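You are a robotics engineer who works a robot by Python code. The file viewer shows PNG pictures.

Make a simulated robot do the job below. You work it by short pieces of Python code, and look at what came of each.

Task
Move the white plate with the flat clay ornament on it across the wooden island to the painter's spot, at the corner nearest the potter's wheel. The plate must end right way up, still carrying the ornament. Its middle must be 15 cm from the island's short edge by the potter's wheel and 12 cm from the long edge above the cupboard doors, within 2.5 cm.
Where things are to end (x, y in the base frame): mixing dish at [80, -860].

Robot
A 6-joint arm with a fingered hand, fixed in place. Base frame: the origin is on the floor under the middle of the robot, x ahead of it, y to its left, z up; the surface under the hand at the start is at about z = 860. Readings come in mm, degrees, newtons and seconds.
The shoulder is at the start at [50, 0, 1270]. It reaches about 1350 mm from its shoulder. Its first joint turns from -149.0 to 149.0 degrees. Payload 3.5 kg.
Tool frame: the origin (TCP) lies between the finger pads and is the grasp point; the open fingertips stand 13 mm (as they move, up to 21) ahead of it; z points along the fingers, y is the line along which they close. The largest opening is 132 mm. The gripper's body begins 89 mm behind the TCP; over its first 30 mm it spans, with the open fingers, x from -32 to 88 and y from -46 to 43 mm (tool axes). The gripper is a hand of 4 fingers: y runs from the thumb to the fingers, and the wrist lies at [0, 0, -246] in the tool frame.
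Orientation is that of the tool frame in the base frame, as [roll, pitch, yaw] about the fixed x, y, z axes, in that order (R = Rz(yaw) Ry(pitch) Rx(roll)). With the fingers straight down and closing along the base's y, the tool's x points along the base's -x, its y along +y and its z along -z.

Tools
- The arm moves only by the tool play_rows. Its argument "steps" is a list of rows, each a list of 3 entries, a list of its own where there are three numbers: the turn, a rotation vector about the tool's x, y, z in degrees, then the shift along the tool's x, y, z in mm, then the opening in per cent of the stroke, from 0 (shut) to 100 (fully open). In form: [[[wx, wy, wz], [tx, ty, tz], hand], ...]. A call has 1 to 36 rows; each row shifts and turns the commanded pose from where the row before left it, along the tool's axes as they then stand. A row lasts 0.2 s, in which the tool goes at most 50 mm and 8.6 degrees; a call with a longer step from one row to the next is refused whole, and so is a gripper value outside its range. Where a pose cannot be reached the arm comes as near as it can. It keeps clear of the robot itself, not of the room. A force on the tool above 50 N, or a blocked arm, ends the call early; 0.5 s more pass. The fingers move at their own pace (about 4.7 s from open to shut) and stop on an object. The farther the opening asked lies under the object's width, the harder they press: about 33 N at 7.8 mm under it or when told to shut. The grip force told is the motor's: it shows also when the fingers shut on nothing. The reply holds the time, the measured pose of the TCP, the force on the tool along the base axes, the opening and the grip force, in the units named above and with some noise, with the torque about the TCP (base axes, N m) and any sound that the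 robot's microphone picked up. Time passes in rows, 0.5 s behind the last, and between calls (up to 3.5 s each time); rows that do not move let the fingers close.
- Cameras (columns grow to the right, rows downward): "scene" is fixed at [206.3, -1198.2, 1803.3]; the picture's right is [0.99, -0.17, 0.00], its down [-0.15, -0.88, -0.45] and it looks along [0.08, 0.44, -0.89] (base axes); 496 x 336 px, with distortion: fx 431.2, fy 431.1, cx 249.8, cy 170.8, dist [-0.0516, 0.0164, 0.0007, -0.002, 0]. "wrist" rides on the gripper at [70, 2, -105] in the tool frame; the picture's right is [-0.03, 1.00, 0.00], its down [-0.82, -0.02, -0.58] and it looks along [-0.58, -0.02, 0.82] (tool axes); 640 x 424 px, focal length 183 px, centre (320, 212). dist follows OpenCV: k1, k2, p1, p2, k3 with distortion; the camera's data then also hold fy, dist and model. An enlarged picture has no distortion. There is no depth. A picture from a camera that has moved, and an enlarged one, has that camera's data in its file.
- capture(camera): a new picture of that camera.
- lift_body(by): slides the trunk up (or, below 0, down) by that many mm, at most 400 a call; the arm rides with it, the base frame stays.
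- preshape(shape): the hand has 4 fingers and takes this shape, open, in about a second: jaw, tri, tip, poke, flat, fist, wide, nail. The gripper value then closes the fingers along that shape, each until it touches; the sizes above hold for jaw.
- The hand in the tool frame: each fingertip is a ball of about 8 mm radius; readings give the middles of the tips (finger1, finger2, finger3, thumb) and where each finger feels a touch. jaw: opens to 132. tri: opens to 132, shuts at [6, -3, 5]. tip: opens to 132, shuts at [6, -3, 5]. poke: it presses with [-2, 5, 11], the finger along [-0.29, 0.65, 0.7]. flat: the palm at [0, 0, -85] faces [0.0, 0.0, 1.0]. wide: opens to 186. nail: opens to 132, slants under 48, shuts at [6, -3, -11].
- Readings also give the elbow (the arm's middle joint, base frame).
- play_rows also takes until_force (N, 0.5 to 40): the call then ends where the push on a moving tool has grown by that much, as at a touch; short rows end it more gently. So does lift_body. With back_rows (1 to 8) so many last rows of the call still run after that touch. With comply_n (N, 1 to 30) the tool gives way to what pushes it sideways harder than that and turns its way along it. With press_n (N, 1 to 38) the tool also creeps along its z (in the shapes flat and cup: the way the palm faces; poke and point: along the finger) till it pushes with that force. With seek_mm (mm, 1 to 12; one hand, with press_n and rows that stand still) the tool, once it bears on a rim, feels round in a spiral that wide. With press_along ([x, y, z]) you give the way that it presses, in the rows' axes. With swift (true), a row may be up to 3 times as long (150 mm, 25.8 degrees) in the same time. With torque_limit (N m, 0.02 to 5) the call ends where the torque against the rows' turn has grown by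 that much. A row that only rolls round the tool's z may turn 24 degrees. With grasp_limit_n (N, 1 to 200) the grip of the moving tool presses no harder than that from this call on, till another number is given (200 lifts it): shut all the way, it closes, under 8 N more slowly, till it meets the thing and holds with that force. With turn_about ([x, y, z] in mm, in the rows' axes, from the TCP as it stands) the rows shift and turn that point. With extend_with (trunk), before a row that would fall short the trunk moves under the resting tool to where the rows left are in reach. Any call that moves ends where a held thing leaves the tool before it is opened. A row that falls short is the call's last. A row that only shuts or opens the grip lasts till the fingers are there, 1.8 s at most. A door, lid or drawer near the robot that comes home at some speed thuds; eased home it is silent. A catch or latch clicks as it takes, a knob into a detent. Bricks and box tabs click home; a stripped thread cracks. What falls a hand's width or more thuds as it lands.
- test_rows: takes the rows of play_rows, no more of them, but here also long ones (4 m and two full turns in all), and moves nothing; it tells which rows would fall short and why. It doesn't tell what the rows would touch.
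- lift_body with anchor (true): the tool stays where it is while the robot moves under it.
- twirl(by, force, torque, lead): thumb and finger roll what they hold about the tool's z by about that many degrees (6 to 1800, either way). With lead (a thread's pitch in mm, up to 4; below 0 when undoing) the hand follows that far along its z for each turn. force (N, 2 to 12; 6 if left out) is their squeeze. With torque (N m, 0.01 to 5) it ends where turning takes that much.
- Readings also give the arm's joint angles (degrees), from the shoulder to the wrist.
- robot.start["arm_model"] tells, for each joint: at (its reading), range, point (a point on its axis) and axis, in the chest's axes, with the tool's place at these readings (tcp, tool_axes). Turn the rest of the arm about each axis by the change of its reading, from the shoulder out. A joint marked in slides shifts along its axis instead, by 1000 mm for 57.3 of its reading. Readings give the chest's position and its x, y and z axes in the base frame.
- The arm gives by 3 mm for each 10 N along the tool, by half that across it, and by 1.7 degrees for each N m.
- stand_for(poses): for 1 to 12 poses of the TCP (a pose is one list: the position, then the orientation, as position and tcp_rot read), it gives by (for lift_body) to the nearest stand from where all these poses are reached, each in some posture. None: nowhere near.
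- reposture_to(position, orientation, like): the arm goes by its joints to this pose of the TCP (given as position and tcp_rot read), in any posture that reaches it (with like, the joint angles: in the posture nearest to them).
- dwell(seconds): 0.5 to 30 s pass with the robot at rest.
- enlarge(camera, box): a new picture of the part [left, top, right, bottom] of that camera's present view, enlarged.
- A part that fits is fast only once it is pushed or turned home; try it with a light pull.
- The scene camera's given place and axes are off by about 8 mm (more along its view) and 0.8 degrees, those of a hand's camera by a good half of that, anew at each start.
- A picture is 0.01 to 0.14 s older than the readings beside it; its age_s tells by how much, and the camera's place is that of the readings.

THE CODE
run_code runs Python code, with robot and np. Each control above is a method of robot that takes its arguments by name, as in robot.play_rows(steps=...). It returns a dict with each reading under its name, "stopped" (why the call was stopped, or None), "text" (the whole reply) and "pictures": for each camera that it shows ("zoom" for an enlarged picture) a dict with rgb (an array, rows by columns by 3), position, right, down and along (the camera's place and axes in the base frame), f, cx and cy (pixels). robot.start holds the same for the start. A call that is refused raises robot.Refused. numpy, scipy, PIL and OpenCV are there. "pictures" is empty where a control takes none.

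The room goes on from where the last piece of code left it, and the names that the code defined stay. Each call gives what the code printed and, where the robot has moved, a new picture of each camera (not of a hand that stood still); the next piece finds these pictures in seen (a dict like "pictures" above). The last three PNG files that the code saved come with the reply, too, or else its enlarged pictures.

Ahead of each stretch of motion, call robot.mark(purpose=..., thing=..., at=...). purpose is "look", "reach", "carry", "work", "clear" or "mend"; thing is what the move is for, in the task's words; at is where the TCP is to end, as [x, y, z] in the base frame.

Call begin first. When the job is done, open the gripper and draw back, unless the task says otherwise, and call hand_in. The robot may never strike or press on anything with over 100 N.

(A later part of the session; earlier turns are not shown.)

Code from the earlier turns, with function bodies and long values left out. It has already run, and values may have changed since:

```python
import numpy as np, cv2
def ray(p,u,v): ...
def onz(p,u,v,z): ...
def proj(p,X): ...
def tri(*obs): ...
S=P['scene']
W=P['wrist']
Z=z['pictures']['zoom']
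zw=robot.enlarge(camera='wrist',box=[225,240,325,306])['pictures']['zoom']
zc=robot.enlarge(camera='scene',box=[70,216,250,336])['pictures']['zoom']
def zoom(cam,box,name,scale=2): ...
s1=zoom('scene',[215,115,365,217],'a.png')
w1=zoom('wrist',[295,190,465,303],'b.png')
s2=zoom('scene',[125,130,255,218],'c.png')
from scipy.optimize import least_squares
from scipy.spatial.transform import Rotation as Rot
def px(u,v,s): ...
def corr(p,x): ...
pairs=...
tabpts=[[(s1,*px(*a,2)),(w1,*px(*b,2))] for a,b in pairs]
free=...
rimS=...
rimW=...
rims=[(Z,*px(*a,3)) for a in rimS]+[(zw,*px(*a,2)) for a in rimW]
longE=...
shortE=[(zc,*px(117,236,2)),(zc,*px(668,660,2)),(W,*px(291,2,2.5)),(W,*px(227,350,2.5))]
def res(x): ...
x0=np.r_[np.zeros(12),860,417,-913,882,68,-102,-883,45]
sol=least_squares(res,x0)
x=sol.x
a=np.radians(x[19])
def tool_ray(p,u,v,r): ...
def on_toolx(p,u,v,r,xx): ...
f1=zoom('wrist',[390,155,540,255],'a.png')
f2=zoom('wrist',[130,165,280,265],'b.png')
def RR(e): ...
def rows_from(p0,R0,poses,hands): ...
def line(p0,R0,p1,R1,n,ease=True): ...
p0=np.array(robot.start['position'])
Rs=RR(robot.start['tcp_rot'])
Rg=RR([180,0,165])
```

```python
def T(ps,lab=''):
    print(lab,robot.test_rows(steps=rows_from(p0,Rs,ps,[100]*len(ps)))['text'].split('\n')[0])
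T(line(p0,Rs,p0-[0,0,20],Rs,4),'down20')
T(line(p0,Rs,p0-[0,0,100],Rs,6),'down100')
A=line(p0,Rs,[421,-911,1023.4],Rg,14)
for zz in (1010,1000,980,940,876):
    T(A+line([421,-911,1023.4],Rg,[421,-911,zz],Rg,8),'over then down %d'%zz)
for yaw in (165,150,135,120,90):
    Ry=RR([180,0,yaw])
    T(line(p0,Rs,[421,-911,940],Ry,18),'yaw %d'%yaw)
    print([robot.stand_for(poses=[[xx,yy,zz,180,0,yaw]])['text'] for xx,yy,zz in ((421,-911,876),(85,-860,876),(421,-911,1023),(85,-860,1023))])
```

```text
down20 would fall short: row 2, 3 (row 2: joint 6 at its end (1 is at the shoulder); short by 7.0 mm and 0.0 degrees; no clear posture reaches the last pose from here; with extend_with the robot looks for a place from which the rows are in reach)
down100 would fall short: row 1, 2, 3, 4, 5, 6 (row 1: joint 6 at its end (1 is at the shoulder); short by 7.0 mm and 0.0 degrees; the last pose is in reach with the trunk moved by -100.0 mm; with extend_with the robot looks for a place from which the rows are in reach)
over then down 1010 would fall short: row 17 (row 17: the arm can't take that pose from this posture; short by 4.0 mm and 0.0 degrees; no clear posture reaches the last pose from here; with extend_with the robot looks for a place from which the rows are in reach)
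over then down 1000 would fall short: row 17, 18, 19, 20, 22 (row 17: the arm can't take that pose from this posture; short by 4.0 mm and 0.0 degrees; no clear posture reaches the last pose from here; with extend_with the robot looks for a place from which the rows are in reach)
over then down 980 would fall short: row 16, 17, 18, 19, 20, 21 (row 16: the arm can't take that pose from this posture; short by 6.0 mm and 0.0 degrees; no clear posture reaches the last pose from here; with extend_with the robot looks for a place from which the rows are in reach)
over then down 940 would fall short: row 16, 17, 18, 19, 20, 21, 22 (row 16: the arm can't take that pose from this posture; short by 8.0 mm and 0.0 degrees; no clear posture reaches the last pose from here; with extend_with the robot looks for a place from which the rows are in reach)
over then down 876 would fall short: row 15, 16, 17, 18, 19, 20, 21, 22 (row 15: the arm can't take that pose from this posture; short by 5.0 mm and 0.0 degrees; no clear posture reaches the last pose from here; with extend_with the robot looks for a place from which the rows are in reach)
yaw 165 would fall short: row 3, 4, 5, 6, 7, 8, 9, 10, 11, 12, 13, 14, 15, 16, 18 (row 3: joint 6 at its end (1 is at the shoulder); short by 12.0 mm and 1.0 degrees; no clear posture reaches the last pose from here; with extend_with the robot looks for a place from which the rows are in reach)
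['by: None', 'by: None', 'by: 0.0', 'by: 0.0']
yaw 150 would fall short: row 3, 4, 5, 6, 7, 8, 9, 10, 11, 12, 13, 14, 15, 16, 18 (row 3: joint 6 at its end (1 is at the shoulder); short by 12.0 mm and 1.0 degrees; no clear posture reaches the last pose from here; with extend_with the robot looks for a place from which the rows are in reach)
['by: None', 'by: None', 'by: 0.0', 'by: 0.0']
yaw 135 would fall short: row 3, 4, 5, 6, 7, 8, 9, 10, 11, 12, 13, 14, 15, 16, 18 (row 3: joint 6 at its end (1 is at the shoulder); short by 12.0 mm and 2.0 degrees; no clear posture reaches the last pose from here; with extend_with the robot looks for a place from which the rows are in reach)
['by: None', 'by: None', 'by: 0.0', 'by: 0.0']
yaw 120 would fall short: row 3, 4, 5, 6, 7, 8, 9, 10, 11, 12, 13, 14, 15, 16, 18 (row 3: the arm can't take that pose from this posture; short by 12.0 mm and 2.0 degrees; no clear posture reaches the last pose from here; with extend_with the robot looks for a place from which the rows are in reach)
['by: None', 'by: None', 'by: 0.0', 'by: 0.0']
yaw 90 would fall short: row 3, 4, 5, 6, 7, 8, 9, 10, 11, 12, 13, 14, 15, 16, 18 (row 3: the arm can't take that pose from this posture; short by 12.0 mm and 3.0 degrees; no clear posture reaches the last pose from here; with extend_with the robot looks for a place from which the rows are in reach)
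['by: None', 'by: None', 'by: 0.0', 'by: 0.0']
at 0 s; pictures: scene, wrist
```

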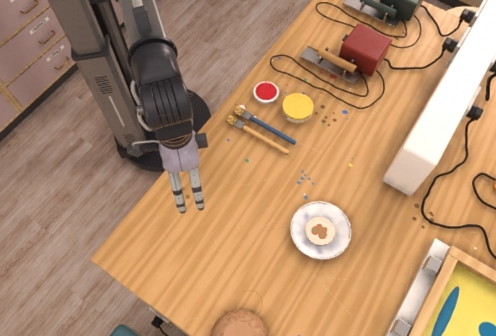

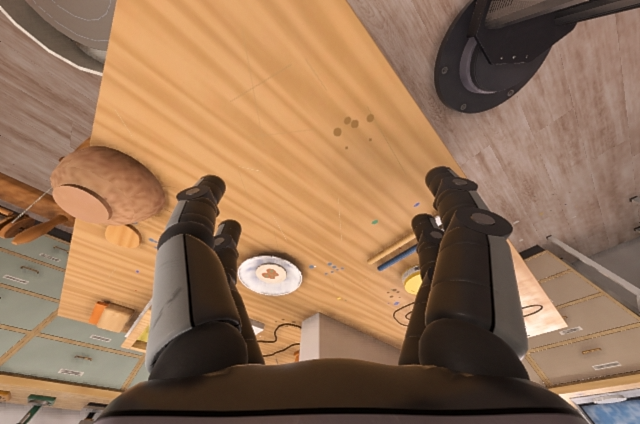

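```python
robot.mark(purpose='reach',thing='white plate',at=[421,-911,877])
r=robot.preshape(shape='wide');print(r['text'])
p0=np.array(r['position']);Rs=RR(r['tcp_rot'])
ps=line(p0,Rs,[421,-911,p0[2]],Rg,12)
r=robot.play_rows(steps=rows_from(p0,Rs,ps,[100]*12));print(r['text'])
r1=r
```

```text
time_s: 0.9
position: [149.8, -793.6, 1023.4]
tcp_rot: [180.0, -0.1, 179.7]
contact_force: [0.7, 0.4, 0.1]
moment: [-0.01, 0.01, -0.02]
gripper_width: 184.8
grasp_force: 0.1
shape: wide
fingertips: [[17.9, 100.9, -12.4], [-18.5, 101.6, -11.8], [-17.8, -102.2, -11.4], [18.1, -99.4, -13.9]]
joint angles: [82.8, 0.0, 8.6, 9.7, -0.1, -90.0, -172.5]
elbow: [135.6, -694.9, 1270.6]
trunk travel left (down, up): [-935.0, 35.0]
chest position: [-0.7, 0.3, 1268.9]
chest axes: [[1.0, 0.0, 0.0], [0.0, 1.0, 0.0], [0.0, 0.0, 1.0]]
time_s: 3.7
position: [422.4, -911.4, 1023.3]
tcp_rot: [-180.0, 0.1, 165.1]
contact_force: [-0.6, 0.2, 0.2]
moment: [-0.01, -0.01, 0.0]
gripper_width: 184.3
grasp_force: 0.0
shape: wide
fingertips: [[17.6, 102.5, -12.5], [-17.5, 102.9, -13.2], [-18.0, -102.3, -12.6], [18.1, -99.4, -13.9]]
joint angles: [67.8, 0.0, 13.9, 14.9, 0.1, -89.9, -142.9]
elbow: [384.5, -817.8, 1268.6]
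joints allow a turn about the tool's z of: [310.0, -30.0]
trunk travel left (down, up): [-935.0, 35.0]
chest position: [-0.7, 0.4, 1268.9]
chest axes: [[1.0, 0.0, 0.0], [0.0, 1.0, -0.0001], [0.0, 0.0001, 1.0]]
at 4 s; pictures: scene, wrist
```

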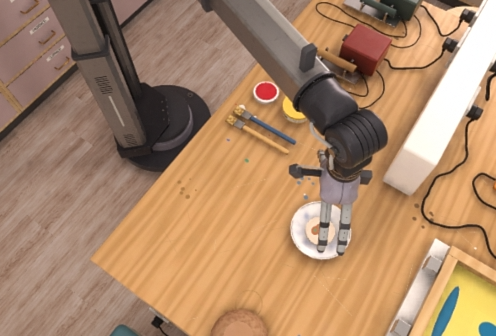

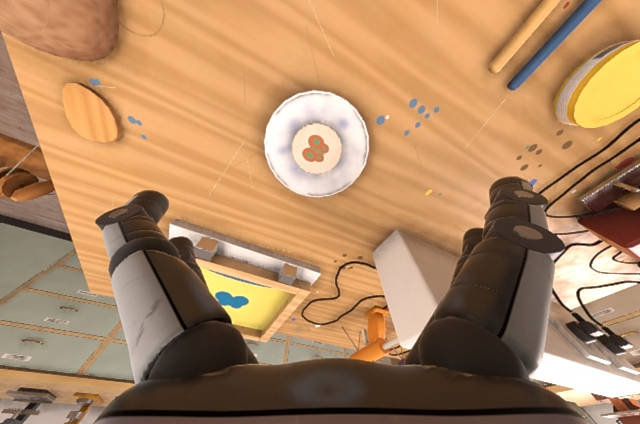

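```python
w2=zoom('wrist',[255,80,450,209],'a.png');w2['cam']='wrist'
w3=zoom('wrist',[410,0,640,200],'b.png');w3['cam']='wrist'
for ob in tabpts:
    X=onz(corr(ob[0][0],x),*ob[0][1:],x[12]);print(X,proj(corr(w2,x),X)*2,proj(corr(w3,x),X)*2)
```

```text
[ 252.08 -631.87  861.62] [[ 2662.21 -2100.38]] [[ 1367.14 -1017.78]]
[ 288.15 -698.62  861.62] [[ 1766.02 -1134.66]] [[ 788.3  -394.04]]
[ 358.17 -636.61  861.62] [[2087.09 -534.57]] [[995.68  -6.45]]
[ 409.95 -821.21  861.62] [[846.27 239.03]] [[194.25 493.21]]
[ 402.3  -780.55  861.62] [[1063.75  126.15]] [[334.73 420.3 ]]
[ 417.8  -752.19  861.62] [[1218.85  168.63]] [[434.9  447.74]]
[ 435.34 -788.93  861.62] [[1019.03  323.21]] [[305.84 547.58]]
[ 539.92 -755.98  861.62] [[1162.3   722.03]] [[398.38 805.17]]
[ 535.39 -620.51  861.62] [[1796.08  554.23]] [[807.72 696.79]]
[ 506.26 -618.77  861.62] [[1852.72  424.69]] [[844.31 613.12]]
[ 132.96 -770.21  861.62] [[ 1282.01 -4832.73]] [[  475.69 -2782.55]]
at 4 s; pictures: a.png, b.png
```

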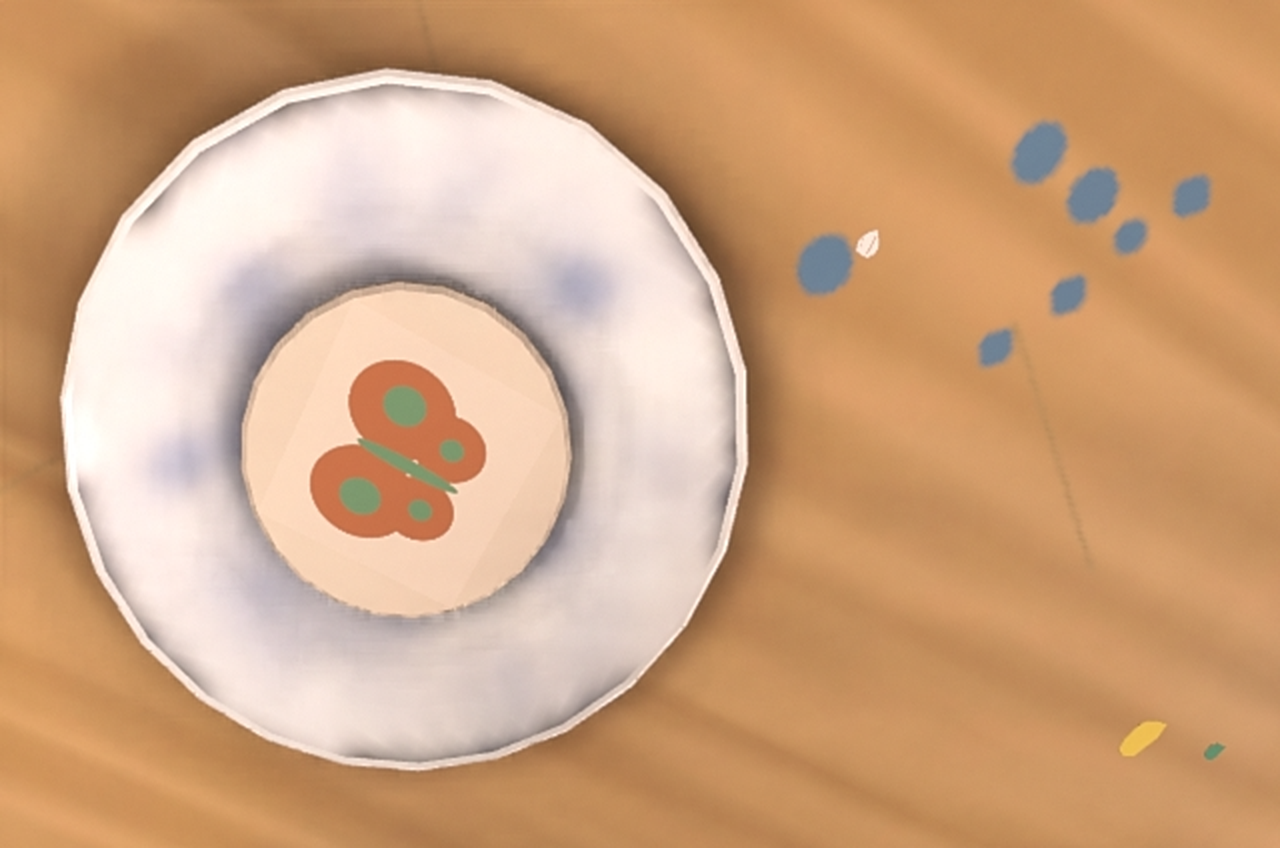

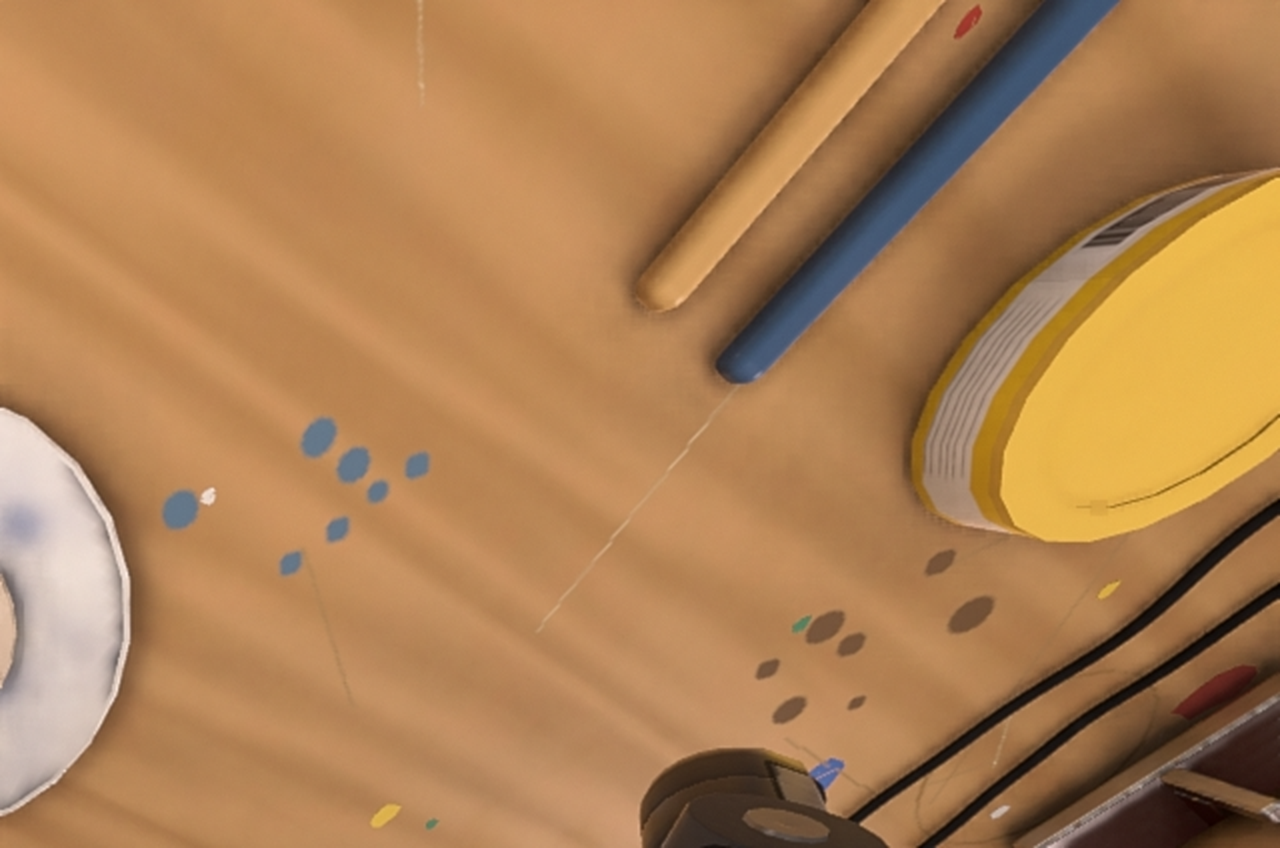

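```python
f1['cam']=f2['cam']='wrist'
for q in (W,zw,w1,f1,f2): q['st']=0
w2['st']=w3['st']=1
for i,uv in {3:(825,264),4:(1039,152),5:(1191,196),6:(996,347),7:(1142,738)}.items(): tabpts[i].append((w2,*px(*uv,2)))
for i,uv in {2:(968,22),8:(789,709),9:(825,626)}.items(): tabpts[i].append((w3,*px(*uv,2)))
for i,uv in enumerate([(404,406),(360,496),(451,451),(420,510)]): free[i].append((w2,*px(*uv,2)))
rim2=[(388,68),(492,80),(588,122),(666,191),(720,277),(746,371),(748,465),(727,552),(687,627),(633,687),(568,732),(495,760),(418,771),(340,764),(264,741),(195,700),(137,644),(92,573),(65,490),(60,398),(78,303),(122,214),(192,141),(283,90)]
rims+=[(w2,*px(*a,2)) for a in rim2]
tips0=np.array(robot.start['fingertips'])
sil=[(f1,0,[(301,205),(315,165),(350,128),(400,102)]),(f1,1,[(184,580),(197,540),(235,503)]),(f2,3,[(818,185),(800,138),(760,102),(715,82)]),(f2,2,[(951,535),(935,497),(900,470)])]
NST=6
def corr(p,x,st=True):
    e=x[0:6] if p['cam']=='scene' else x[6:12].copy()
    if st and p['cam']=='wrist' and 'st' in p and len(x)>23: e=e+x[23+6*p['st']:29+6*p['st']]
    C=np.stack([p['right'],p['down'],p['along']],1)
    C2=C@Rot.from_rotvec(np.radians(e[3:])).as_matrix()
    q=dict(p);q['position']=np.array(p['position'])+C@e[:3];q['right'],q['down'],q['along']=C2.T
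    return q
def res2(x):
    r=list(res(x))
    for ob in free:
        X=[onz(corr(p,x),u,v,x[20]) for p,u,v in ob];m=np.mean(X,0)
        for a in X: r+=list((a-m)[:2]/.4)
    for p,k,L in sil:
        for uv in L:
            o,d=tool_ray(corr(p,x,False),*px(*uv,2),robot.start)
            r.append((np.linalg.norm(np.cross(tips0[k]+[0,0,x[22]]-o,d))-x[21])/.7)
    r+=[(x[21]-8)/.5,x[22]/1.5]
    r+=list(x[23:]/np.tile([.3,.3,.3,.06,.06,.06],NST))
    return np.array(r)
x0=np.r_[x[:20],871,8,0,np.zeros(6*NST)]
sol=least_squares(res2,x0);x=sol.x
print(x[:35],sol.cost);print(np.sqrt(np.diag(np.linalg.inv(sol.jac.T@sol.jac)))[:23])
a=np.radians(x[19]);print('goal',x[17:19]+150*np.array([np.cos(a),np.sin(a)])+120*np.array([np.sin(a),-np.cos(a)]))
```

```text
[   0.77   -1.85  -15.51   -0.24    0.27    0.65   -3.56   -2.2     1.66
    0.37   -0.14    0.5   859.58  423.65 -918.23  877.51   70.05 -104.72
 -886.16   45.31  869.35    8.15   -0.05   -0.17    0.04   -0.02    0.02
   -0.04    0.01    0.16   -0.09    0.01   -0.      0.03    0.01] 24.683466417629763
[2.9  2.75 2.23 0.15 0.16 0.11 0.39 0.85 1.25 0.08 0.1  0.1  1.51 0.8
 0.53 1.5  0.17 1.32 1.58 0.18 1.51 0.43 1.27]
goal [  86.08 -863.91]
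at 4 s; pictures: none, as the robot has not moved
```

```python
robot.mark(purpose='reach',thing='white plate',at=[423.7,-918.2,876])
p0=np.array(r['position']);Rs=RR(r['tcp_rot'])
ps=line(p0,Rg,[423.7,-918.2,p0[2]],Rg,4)
r=robot.play_rows(steps=rows_from(p0,Rg,ps,[85]*4));print(r['text'])
r=robot.lift_body(by=-123);print(r['text'])
r2=r
w4=zoom('wrist',[130,60,510,312],'a.png');w4['cam']='wrist';w4['st']=2
```

```text
time_s: 5.9
position: [422.6, -918.4, 1022.9]
tcp_rot: [-180.0, 0.2, 165.1]
contact_force: [0.1, -1.4, -0.9]
moment: [-0.01, 0.01, 0.0]
gripper_width: 158.4
grasp_force: 0.0
shape: wide
fingertips: [[18.3, 87.1, -3.3], [-18.2, 86.2, -2.7], [-18.0, -87.4, -2.4], [18.9, -86.8, -2.3]]
joint angles: [68.0, 0.0, 14.1, 15.1, 0.1, -89.9, -143.0]
elbow: [382.9, -823.4, 1269.0]
joints allow a turn about the tool's z of: [310.0, -30.0]
trunk travel left (down, up): [-935.0, 35.0]
chest position: [-0.7, 0.3, 1268.9]
chest axes: [[1.0, 0.0, 0.0], [0.0, 1.0, 0.0], [0.0, 0.0, 1.0]]
time_s: 7.8
position: [421.3, -917.0, 901.2]
tcp_rot: [-180.0, 0.2, 165.1]
contact_force: [0.3, 0.7, 0.1]
moment: [0.0, -0.03, -0.02]
gripper_width: 158.4
grasp_force: 0.1
shape: wide
fingertips: [[18.3, 87.1, -3.3], [-18.2, 86.2, -2.7], [-18.0, -87.4, -2.4], [18.9, -86.8, -2.3]]
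joint angles: [67.9, 0.0, 14.1, 15.1, 0.1, -89.9, -143.0]
elbow: [385.5, -821.3, 1146.6]
trunk travel left (down, up): [-812.0, 158.0]
chest position: [0.4, 0.4, 1146.1]
chest axes: [[1.0, 0.0, 0.0], [0.0, 1.0, -0.0001], [0.0, 0.0001, 1.0]]
at 8 s; pictures: scene, wrist, a.png
```

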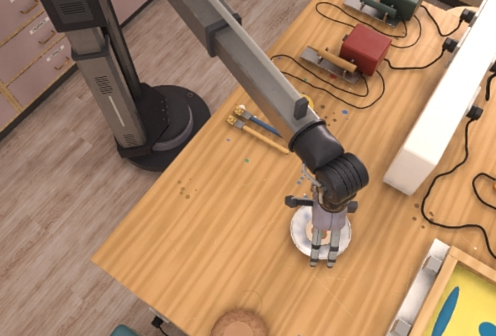

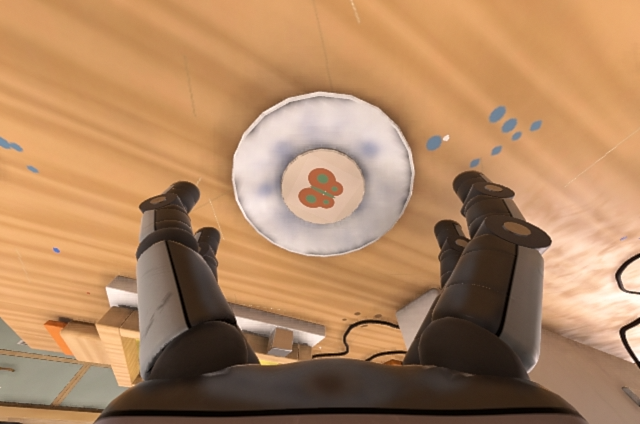

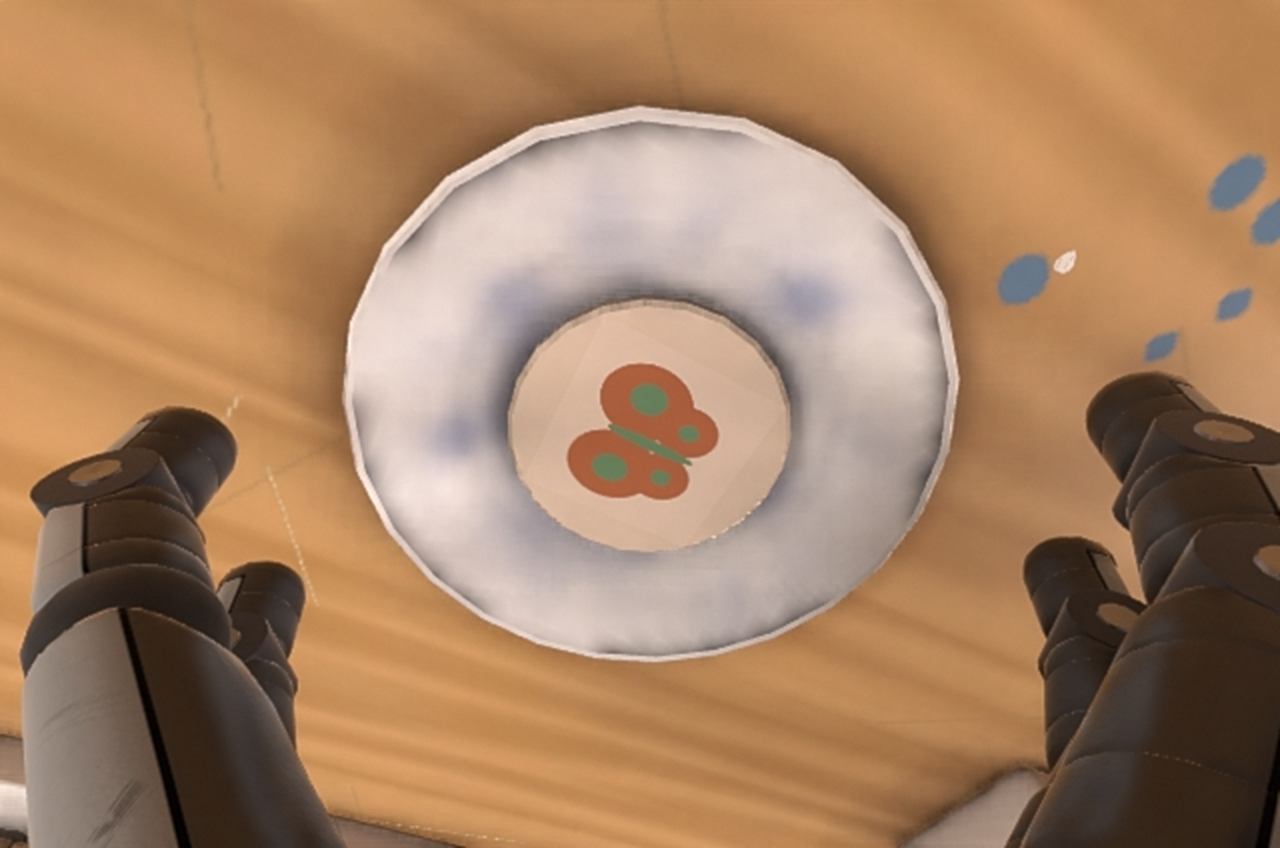

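```python
for i,uv in {3:(1023,279),4:(1237,182),6:(1161,346)}.items(): tabpts[i].append((w4,*px(*uv,2)))
for i,uv in enumerate([(649,399),(609,467),(689,434),(660,478)]): free[i].append((w4,*px(*uv,2)))
rim4=[(639,106),(745,118),(837,161),(906,225),(947,301),(960,380),(950,453),(922,517),(837,604),(654,662),(433,582),(356,473),(343,399),(349,322),(384,245),(447,176),(535,127)]
rims+=[(w4,*px(*a,2)) for a in rim4]
sol=least_squares(res2,x);x=sol.x
print(x[:41],sol.cost);print(np.sqrt(np.diag(np.linalg.inv(sol.jac.T@sol.jac)))[:23])
a=np.radians(x[19]);print('goal',x[17:19]+150*np.array([np.cos(a),np.sin(a)])+120*np.array([np.sin(a),-np.cos(a)]))
print('plate in tool',RR(r['tcp_rot']).inv().apply(x[13:16]-r['position']))
for uv,xx in [((1222,431),27.5),((97,472),27.5),((1118,617),-8.5)]: print(on_toolx(corr(w4,x,False),*px(*uv,2),r,xx))
for p,uv,xx in [(f1,(595,228),27.5),(f1,(790,540),29),(f1,(398,677),-8.5),(f2,(538,224),27.5)]: print(on_toolx(corr(p,x,False),*px(*uv,2),robot.start,xx))
```

```text
[   1.08   -3.25  -16.12   -0.34    0.27    0.72   -3.29   -2.35    1.68
    0.34   -0.26    0.52  859.76  423.67 -919.05  877.82   70.07 -104.8
 -886.17   45.21  869.66    8.16    0.02   -0.25    0.16    0.02    0.01
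   -0.05    0.02   -0.22    0.15   -0.21   -0.03    0.01   -0.      0.43
   -0.37    0.16    0.03    0.03    0.01] 32.79049083093177
[2.86 2.71 1.95 0.15 0.16 0.1  0.37 0.84 1.24 0.08 0.09 0.1  1.46 0.66
 0.42 1.45 0.15 1.26 1.57 0.17 1.46 0.43 1.27]
goal [  86.04 -864.27]
plate in tool [-2.73 -1.37 23.39]
[ 27.5   78.25 -25.83]
[ 27.5  -80.32 -28.15]
[ -8.5   78.42 -25.91]
[ 27.5   69.07 -16.82]
[ 29.    56.44 -49.65]
[ -8.5   68.73 -17.28]
[ 27.5  -69.53 -17.91]
at 8 s; pictures: none, as the robot has not moved
```

```python
robot.mark(purpose='reach',thing='white plate',at=[423.7,-919,873.8])
r=robot.lift_body(by=-27,until_force=5);print(r['text'])
d=RR(r['tcp_rot']).inv().apply(np.r_[x[13:15]-r['position'][:2],0]);print(d)
if not r['stopped']:
    r=robot.play_rows(steps=[[[0,0,0],[float(d[0]),float(d[1]),0],82],[[0,0,0],[0,0,0],0],[[0,0,0],[0,0,0],0],[[0,0,0],[0,0,0],0]],grasp_limit_n=12);print(r['text'])
r3=r
w5=zoom('wrist',[130,80,510,332],'a.png');w5['cam']='wrist'
s5=zoom('scene',[271,190,381,270],'b.png');s5['cam']='scene'
```

```text
time_s: 10.1
position: [421.8, -918.3, 872.9]
tcp_rot: [-180.0, 0.2, 165.1]
contact_force: [0.4, -0.5, 0.4]
moment: [0.01, 0.04, -0.03]
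gripper_width: 158.4
grasp_force: 0.0
shape: wide
fingertips: [[18.3, 87.1, -3.3], [-18.2, 86.2, -2.7], [-18.0, -87.4, -2.4], [18.9, -86.8, -2.3]]
joint angles: [67.9, 0.0, 14.1, 15.1, 0.1, -89.9, -143.0]
elbow: [383.2, -823.3, 1120.5]
trunk travel left (down, up): [-785.0, 185.0]
chest position: [0.5, 0.1, 1118.3]
chest axes: [[1.0, 0.0, 0.0], [0.0, 1.0, 0.0], [0.0, 0.0, 1.0]]
[-2.   -0.25  0.01]
time_s: 12.4
position: [424.1, -918.7, 873.9]
tcp_rot: [180.0, 0.2, 165.3]
contact_force: [-0.5, 0.6, 2.0]
mean force: [0.32, 0.23, 2.66]
moment: [-0.08, 0.01, 0.06]
gripper_width: 129.0
grasp_force: 11.2
shape: wide
fingertips: [[18.5, 69.6, 6.1], [-17.9, 71.7, 6.7], [-18.4, -74.3, 5.0], [19.4, -74.2, 4.4]]
touch: [[16.3, 64.6, -4.5], [-18.2, 64.8, -3.7], [-17.1, -68.4, -4.1], [18.6, -67.9, -4.0]]
joint angles: [67.8, 0.0, 14.1, 15.1, 0.1, -89.9, -143.1]
elbow: [384.1, -824.3, 1121.4]
joints allow a turn about the tool's z of: [310.0, -30.0]
trunk travel left (down, up): [-785.0, 185.0]
chest position: [0.4, 0.4, 1118.4]
chest axes: [[1.0, 0.0, 0.0001], [0.0, 1.0, -0.0003], [-0.0001, 0.0003, 1.0]]
at 12 s; pictures: scene, wrist, a.png, b.png
```

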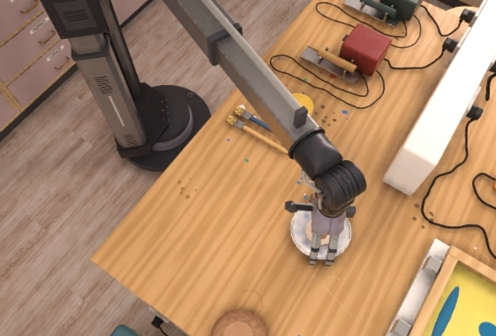

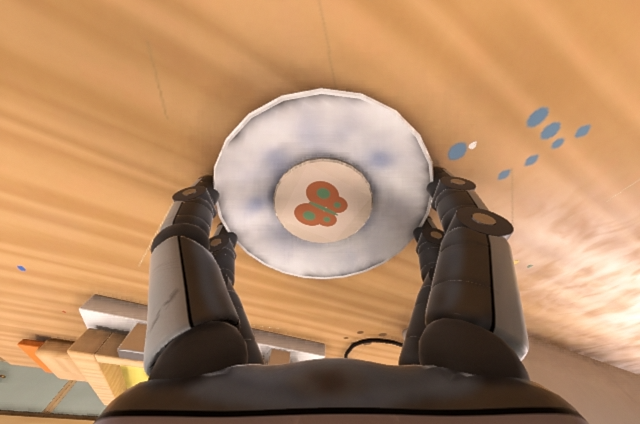

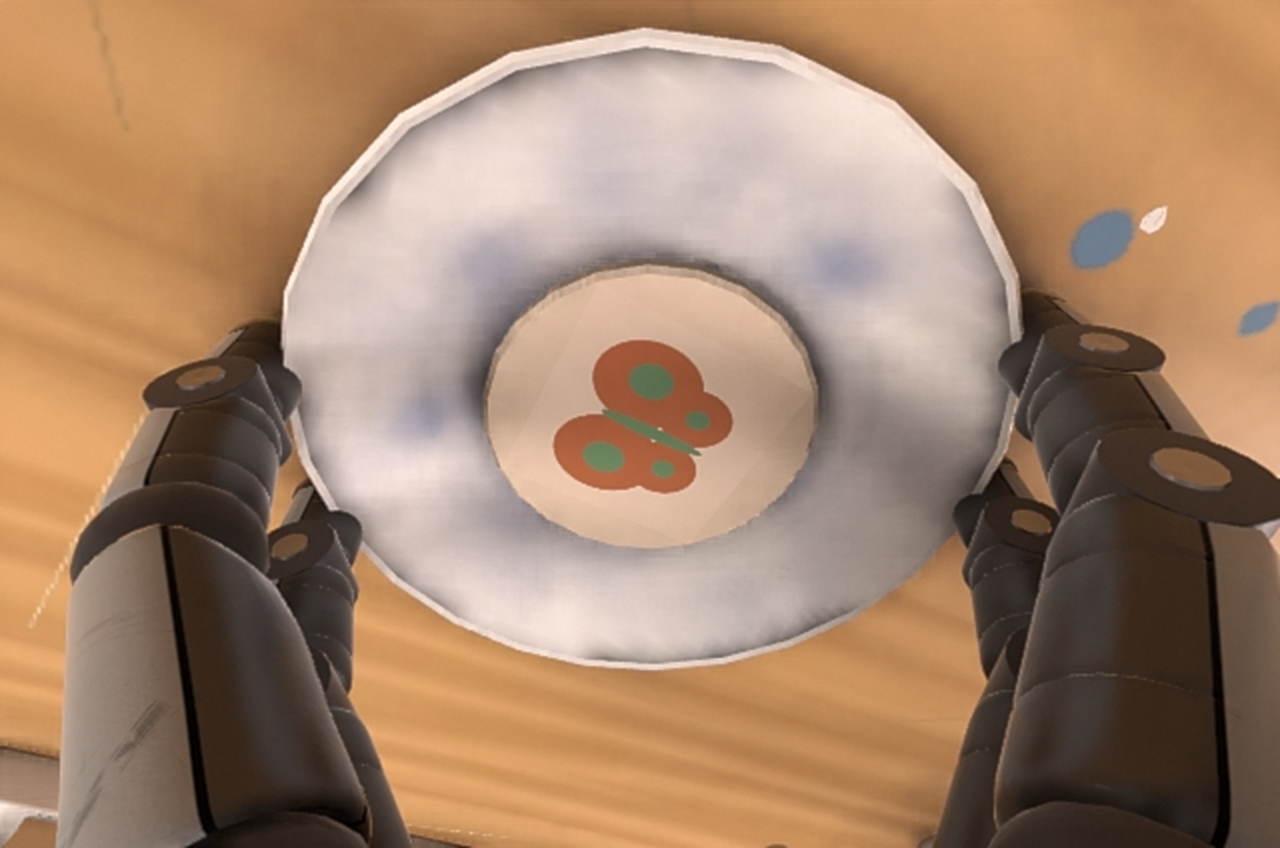

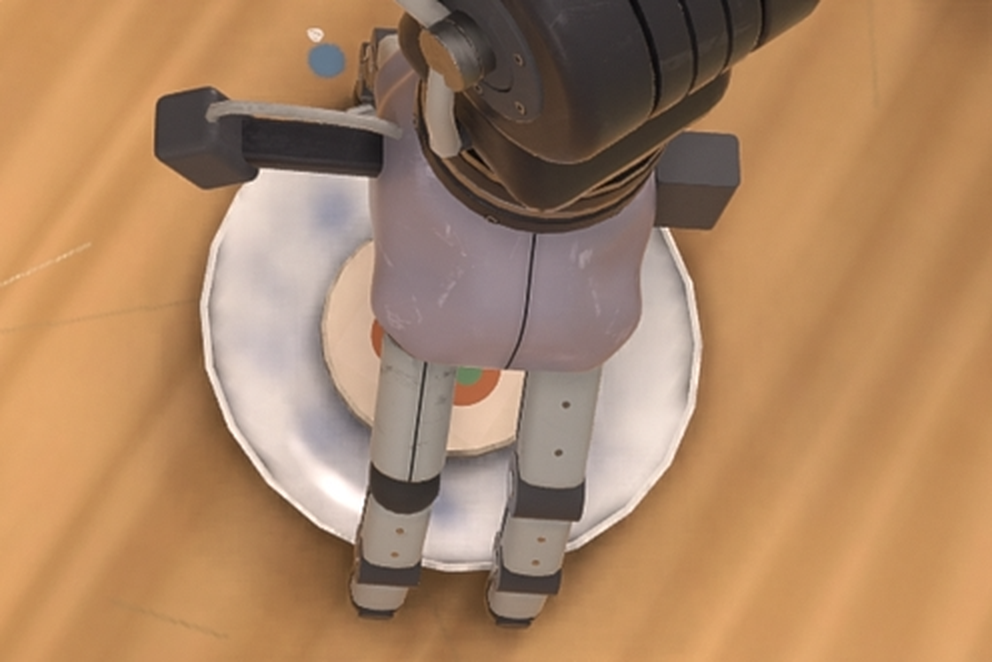

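```python
robot.mark(purpose='carry',thing='white plate',at=[84,-861,874])
r=robot.lift_body(by=25);print(r['text'])
r4=r
w6=zoom('wrist',[130,80,510,332],'a.png');w6['cam']='wrist'
p0=np.array(r['position']);Rs=RR(r['tcp_rot'])
ps=line(p0,Rg,[84,-861.5,p0[2]],Rg,18)
print(robot.test_rows(steps=rows_from(p0,Rg,ps,[0]*18))['text'])
```

```text
time_s: 13.4
position: [425.2, -918.2, 899.1]
tcp_rot: [-180.0, 0.2, 165.0]
contact_force: [-0.1, -0.6, -2.2]
moment: [0.02, 0.0, -0.02]
gripper_width: 129.0
grasp_force: 11.9
shape: wide
fingertips: [[18.5, 69.6, 6.1], [-17.9, 71.7, 6.7], [-18.4, -74.3, 5.0], [18.6, -74.7, 4.0]]
touch: [[16.6, 64.9, -4.5], [-17.3, 64.4, -3.4], [-16.9, -68.2, -3.1], [17.8, -68.0, -3.8]]
joint angles: [67.9, 0.0, 14.1, 15.2, 0.1, -89.9, -143.0]
elbow: [385.6, -825.5, 1147.2]
trunk travel left (down, up): [-810.0, 160.0]
chest position: [-0.5, 0.3, 1145.0]
chest axes: [[1.0, 0.0, -0.0001], [0.0, 1.0, 0.0001], [0.0001, -0.0001, 1.0]]
every row is in reach
fingertips at the last pose, as now bent (base frame): [[84.0, -789.0, 892.0], [119.0, -798.0, 892.0], [81.0, -938.0, 893.0], [45.0, -929.0, 894.0]]
at 13 s; pictures: scene, wrist, a.png
```

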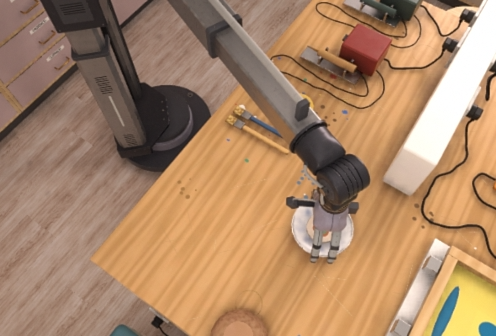

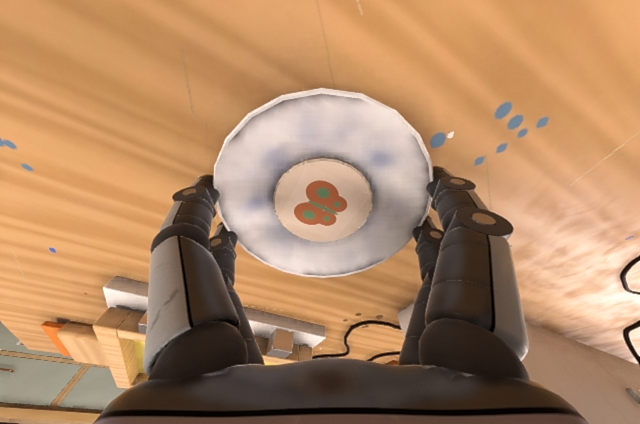

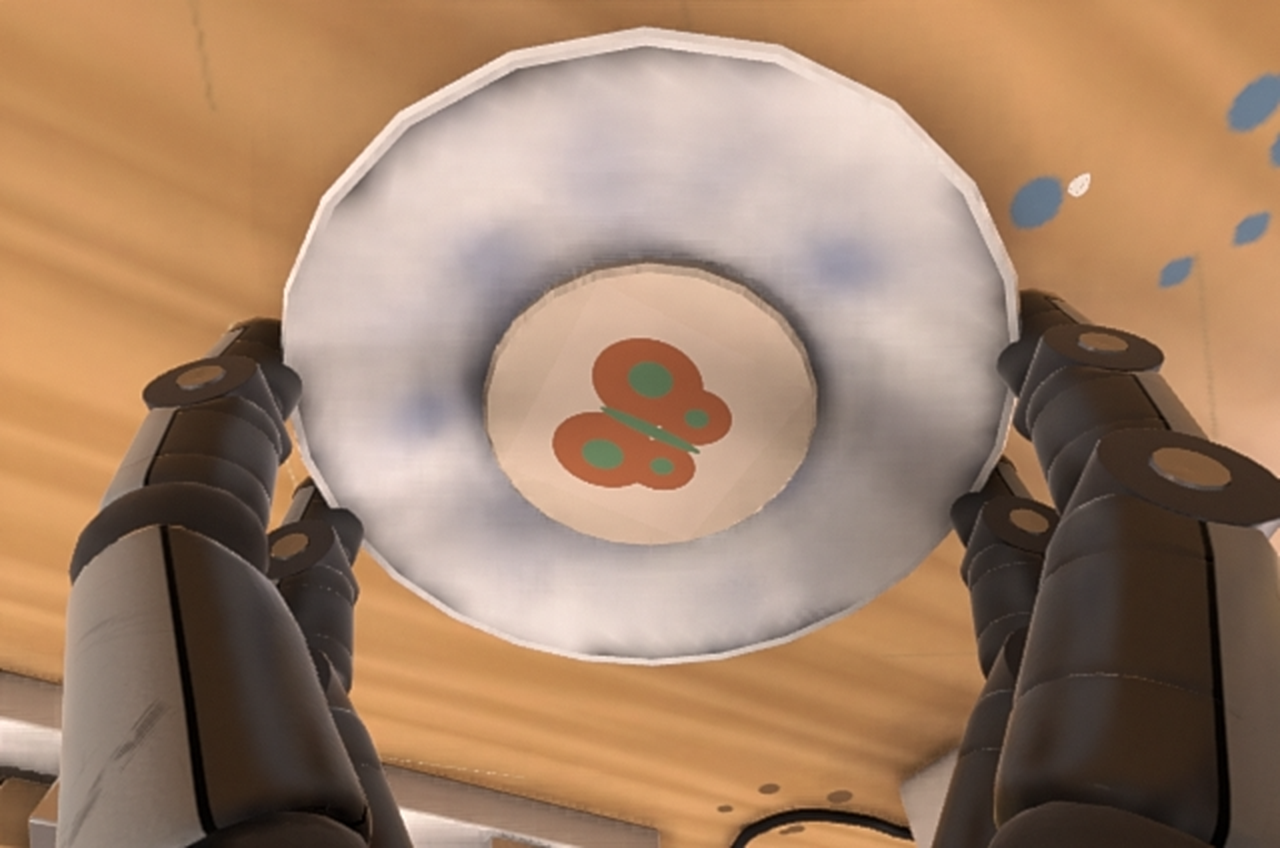

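```python
robot.mark(purpose='carry',thing='white plate',at=[84,-861,874])
ps=line(p0,Rg,[84,-861,p0[2]],Rg,18)
r=robot.play_rows(steps=rows_from(p0,Rg,ps,[0]*18));print(r['text'])
r5=r
```

```text
time_s: 17.2
position: [84.0, -862.5, 898.3]
tcp_rot: [-180.0, -0.2, 165.1]
contact_force: [-0.9, 0.0, -1.6]
moment: [-0.01, -0.03, 0.02]
gripper_width: 128.6
grasp_force: 12.2
shape: wide
fingertips: [[18.5, 71.1, 6.1], [-17.9, 71.7, 6.7], [-18.4, -74.3, 5.0], [17.8, -73.6, 3.4]]
touch: [[16.3, 64.8, -3.7], [-17.5, 65.2, -4.3], [-17.3, -68.0, -2.5], [17.5, -67.7, -3.3]]
joint angles: [87.7, 0.0, 10.5, 11.4, -0.2, -90.0, -162.8]
elbow: [81.6, -761.6, 1146.5]
joints allow a turn about the tool's z of: [330.0, -10.0]
trunk travel left (down, up): [-810.0, 160.0]
chest position: [-0.6, -0.1, 1146.0]
chest axes: [[1.0, 0.0, 0.0], [0.0, 1.0, 0.0001], [0.0, -0.0001, 1.0]]
at 17 s; pictures: scene, wrist
```

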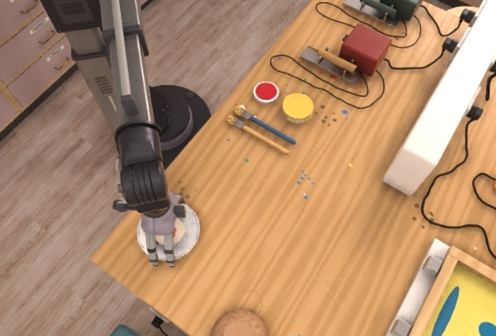

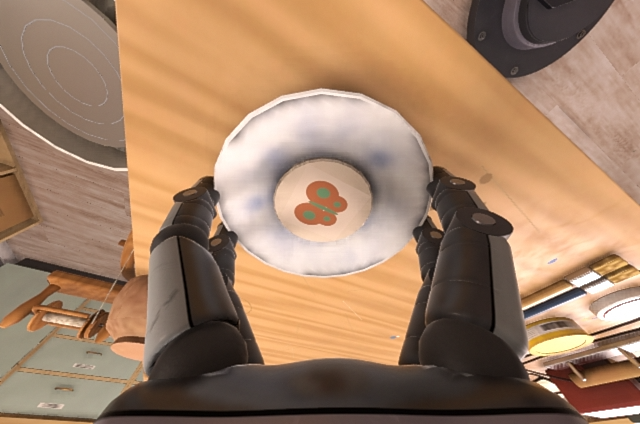

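```python
W7=dict(seen['wrist']);W7['cam']='wrist';c=corr(W7,x)
sh=[onz(c,*uv,x[12])[:2] for uv in [(116,1),(134.5,270)]];lo=[onz(c,*uv,x[12])[:2] for uv in [(421,0),(639,197)]]
pc=(np.array(r['position'])+RR(r['tcp_rot']).apply([0,-1.4,0]))[:2]
def dl(p,L):
    d=(L[1]-L[0])/np.linalg.norm(L[1]-L[0]);e=p-L[0];return abs(d[0]*e[1]-d[1]*e[0])
print(pc,sh,lo,dl(pc,sh),dl(pc,lo))
```

```text
[  83.64 -863.85] [array([ -50.85, -936.91]), array([  126.39, -1114.52])] [array([  -4.31, -782.97]), array([ 178.23, -594.16])] 146.808542442101 119.44659585774042
at 17 s; pictures: none, as the robot has not moved
```

```python
robot.mark(purpose='carry',thing='white plate',at=[84,-862,874])
r=robot.lift_body(by=-25,until_force=4);print(r['text'])
```

```text
time_s: 19.3
position: [84.0, -861.7, 873.5]
tcp_rot: [-179.8, -0.2, 165.1]
contact_force: [0.5, 0.1, 1.7]
moment: [-0.11, -0.01, 0.02]
gripper_width: 129.4
grasp_force: 12.1
shape: wide
fingertips: [[18.5, 71.1, 6.1], [-17.7, 72.1, 5.4], [-18.4, -74.3, 5.0], [18.7, -73.2, 5.9]]
touch: [[17.4, 65.3, -3.8], [-17.8, 66.6, -3.2], [-17.1, -68.7, -3.9], [18.1, -67.9, -3.8]]
joint angles: [87.7, 0.0, 10.5, 11.4, -0.2, -89.9, -162.8]
elbow: [80.8, -762.5, 1119.4]
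trunk travel left (down, up): [-785.0, 185.0]
chest position: [-0.1, -0.3, 1119.8]
chest axes: [[1.0, 0.0, 0.0], [0.0, 1.0, -0.0002], [0.0, 0.0002, 1.0]]
at 19 s; pictures: scene, wrist
```

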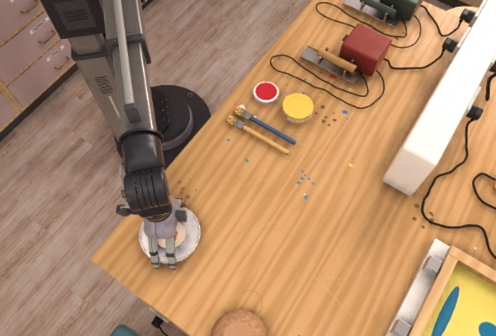

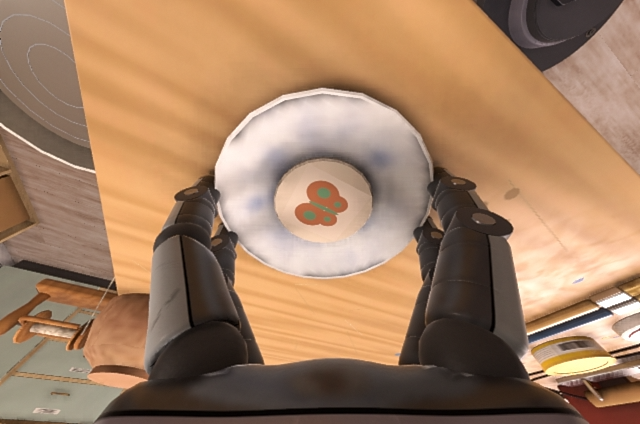

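```python
robot.mark(purpose='clear',thing='white plate',at=[84,-862,1023])
r=robot.play_rows(steps=[[[0,0,0],[0,0,0],100]]);print(r['text'])
if r['gripper_width']>160 and not r['stopped']:
    r=robot.lift_body(by=150);print(r['text'])
w8=zoom('wrist',[225,80,420,209],'a.png');w8['cam']='wrist'
s8=zoom('scene',[80,180,250,295],'b.png');s8['cam']='scene'
```

```text
time_s: 20.9
position: [84.0, -861.8, 873.3]
tcp_rot: [-180.0, -0.3, 165.1]
contact_force: [0.0, -0.5, 0.1]
mean force: [0.09, 0.13, 0.3]
moment: [0.01, 0.01, -0.05]
gripper_width: 185.4
grasp_force: 0.0
shape: wide
fingertips: [[18.4, 103.4, -13.7], [-17.9, 100.4, -12.2], [-17.7, -101.8, -11.5], [19.4, -101.4, -14.0]]
joint angles: [87.7, 0.0, 10.5, 11.4, -0.2, -90.0, -162.8]
elbow: [79.2, -763.3, 1121.7]
joints allow a turn about the tool's z of: [330.0, -10.0]
trunk travel left (down, up): [-785.0, 185.0]
chest position: [-0.1, -0.5, 1119.8]
chest axes: [[1.0, 0.0, 0.0], [0.0, 1.0, 0.0], [0.0, 0.0, 1.0]]
time_s: 23.1
position: [83.1, -861.6, 1023.2]
tcp_rot: [-180.0, -0.3, 165.1]
contact_force: [0.0, -0.3, -0.3]
moment: [0.01, -0.03, 0.01]
gripper_width: 185.4
grasp_force: 0.0
shape: wide
fingertips: [[18.4, 103.4, -13.7], [-17.9, 100.4, -12.2], [-17.7, -101.8, -11.5], [19.4, -101.4, -14.0]]
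joint angles: [87.8, 0.0, 10.5, 11.4, -0.2, -90.0, -162.8]
elbow: [79.1, -761.8, 1271.0]
trunk travel left (down, up): [-935.0, 35.0]
chest position: [0.4, -0.6, 1270.1]
chest axes: [[1.0, 0.0, 0.0], [0.0, 1.0, 0.0001], [0.0, -0.0001, 1.0]]
at 23 s; pictures: scene, wrist, a.png, b.png
```

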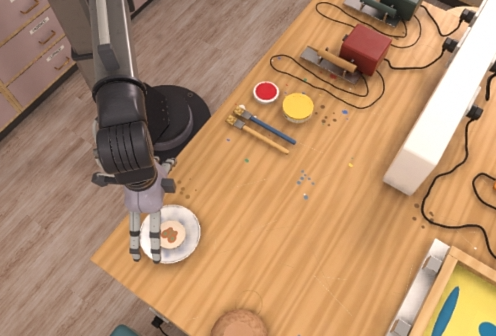

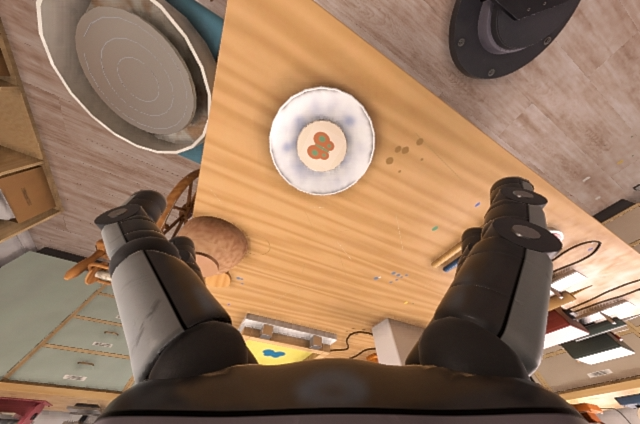

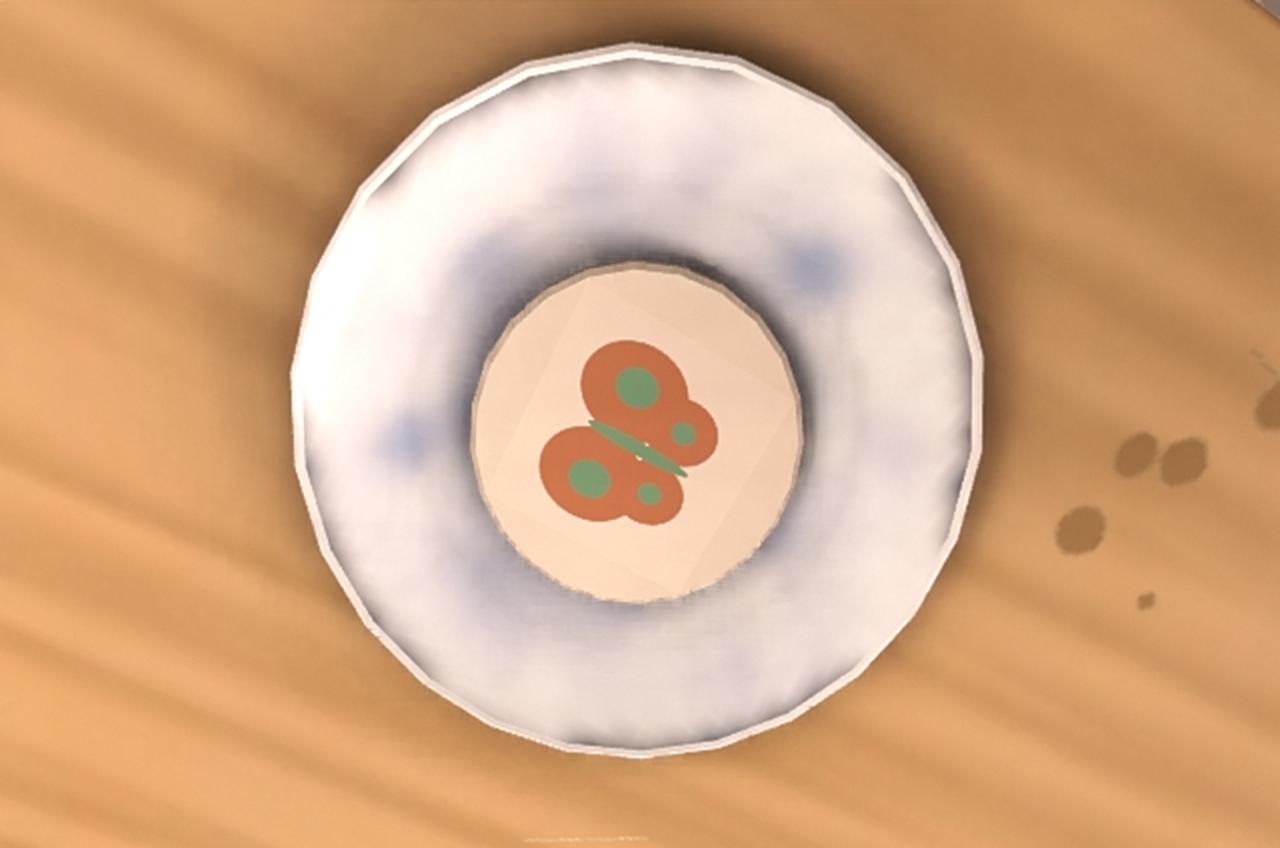

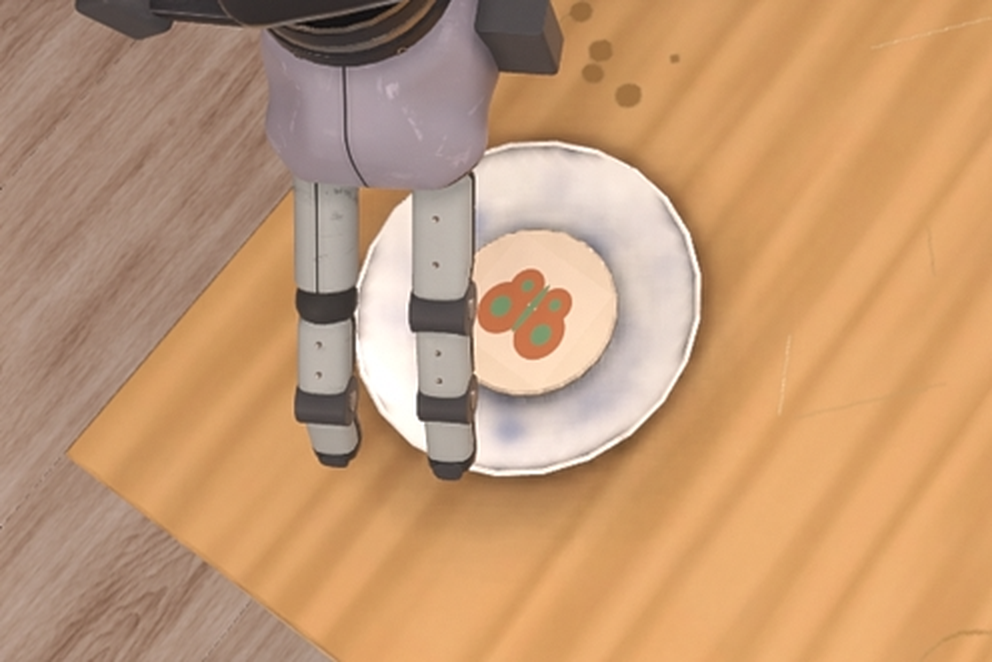

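```python
def circ(p,L):
    Q=np.array([onz(corr(p,x),*px(*uv,2),x[15])[:2] for uv in L])
    return least_squares(lambda c:np.hypot(*(Q-c[:2]).T)-c[2],[84,-862,70]).x
c1=circ(w8,[(632,42),(832,103),(958,259),(982,452),(862,674),(642,758),(427,686),(322,557),(290,378),(358,189)])
c2=circ(s8,[(546,140),(662,190),(701,314),(667,413),(551,474),(385,407),(357,323),(376,237)])
W9=dict(seen['wrist']);W9['cam']='wrist';c=corr(W9,x)
sh=[onz(c,*uv,x[12])[:2] for uv in [(227,1),(200,168)]];lo=[onz(c,*uv,x[12])[:2] for uv in [(314,0),(639,250)]]
print(c1,dl(c1[:2],sh),dl(c1[:2],lo))
c=corr(s8,x)
sh=[onz(c,*px(*uv,2),x[12])[:2] for uv in [(67,453),(338,660)]];lo=[onz(c,*px(*uv,2),x[12])[:2] for uv in [(67,453),(291,189)]]
print(c2,dl(c2[:2],sh),dl(c2[:2],lo))
```

```text
[  83.46 -862.4    69.74] 147.89326286376007 119.47472844839764
[  85.  -864.4   69.8] 149.02412989863095 120.52870257803568
at 23 s; pictures: none, as the robot has not moved
```

Request:
hand_in()

```text
Handed in.
```

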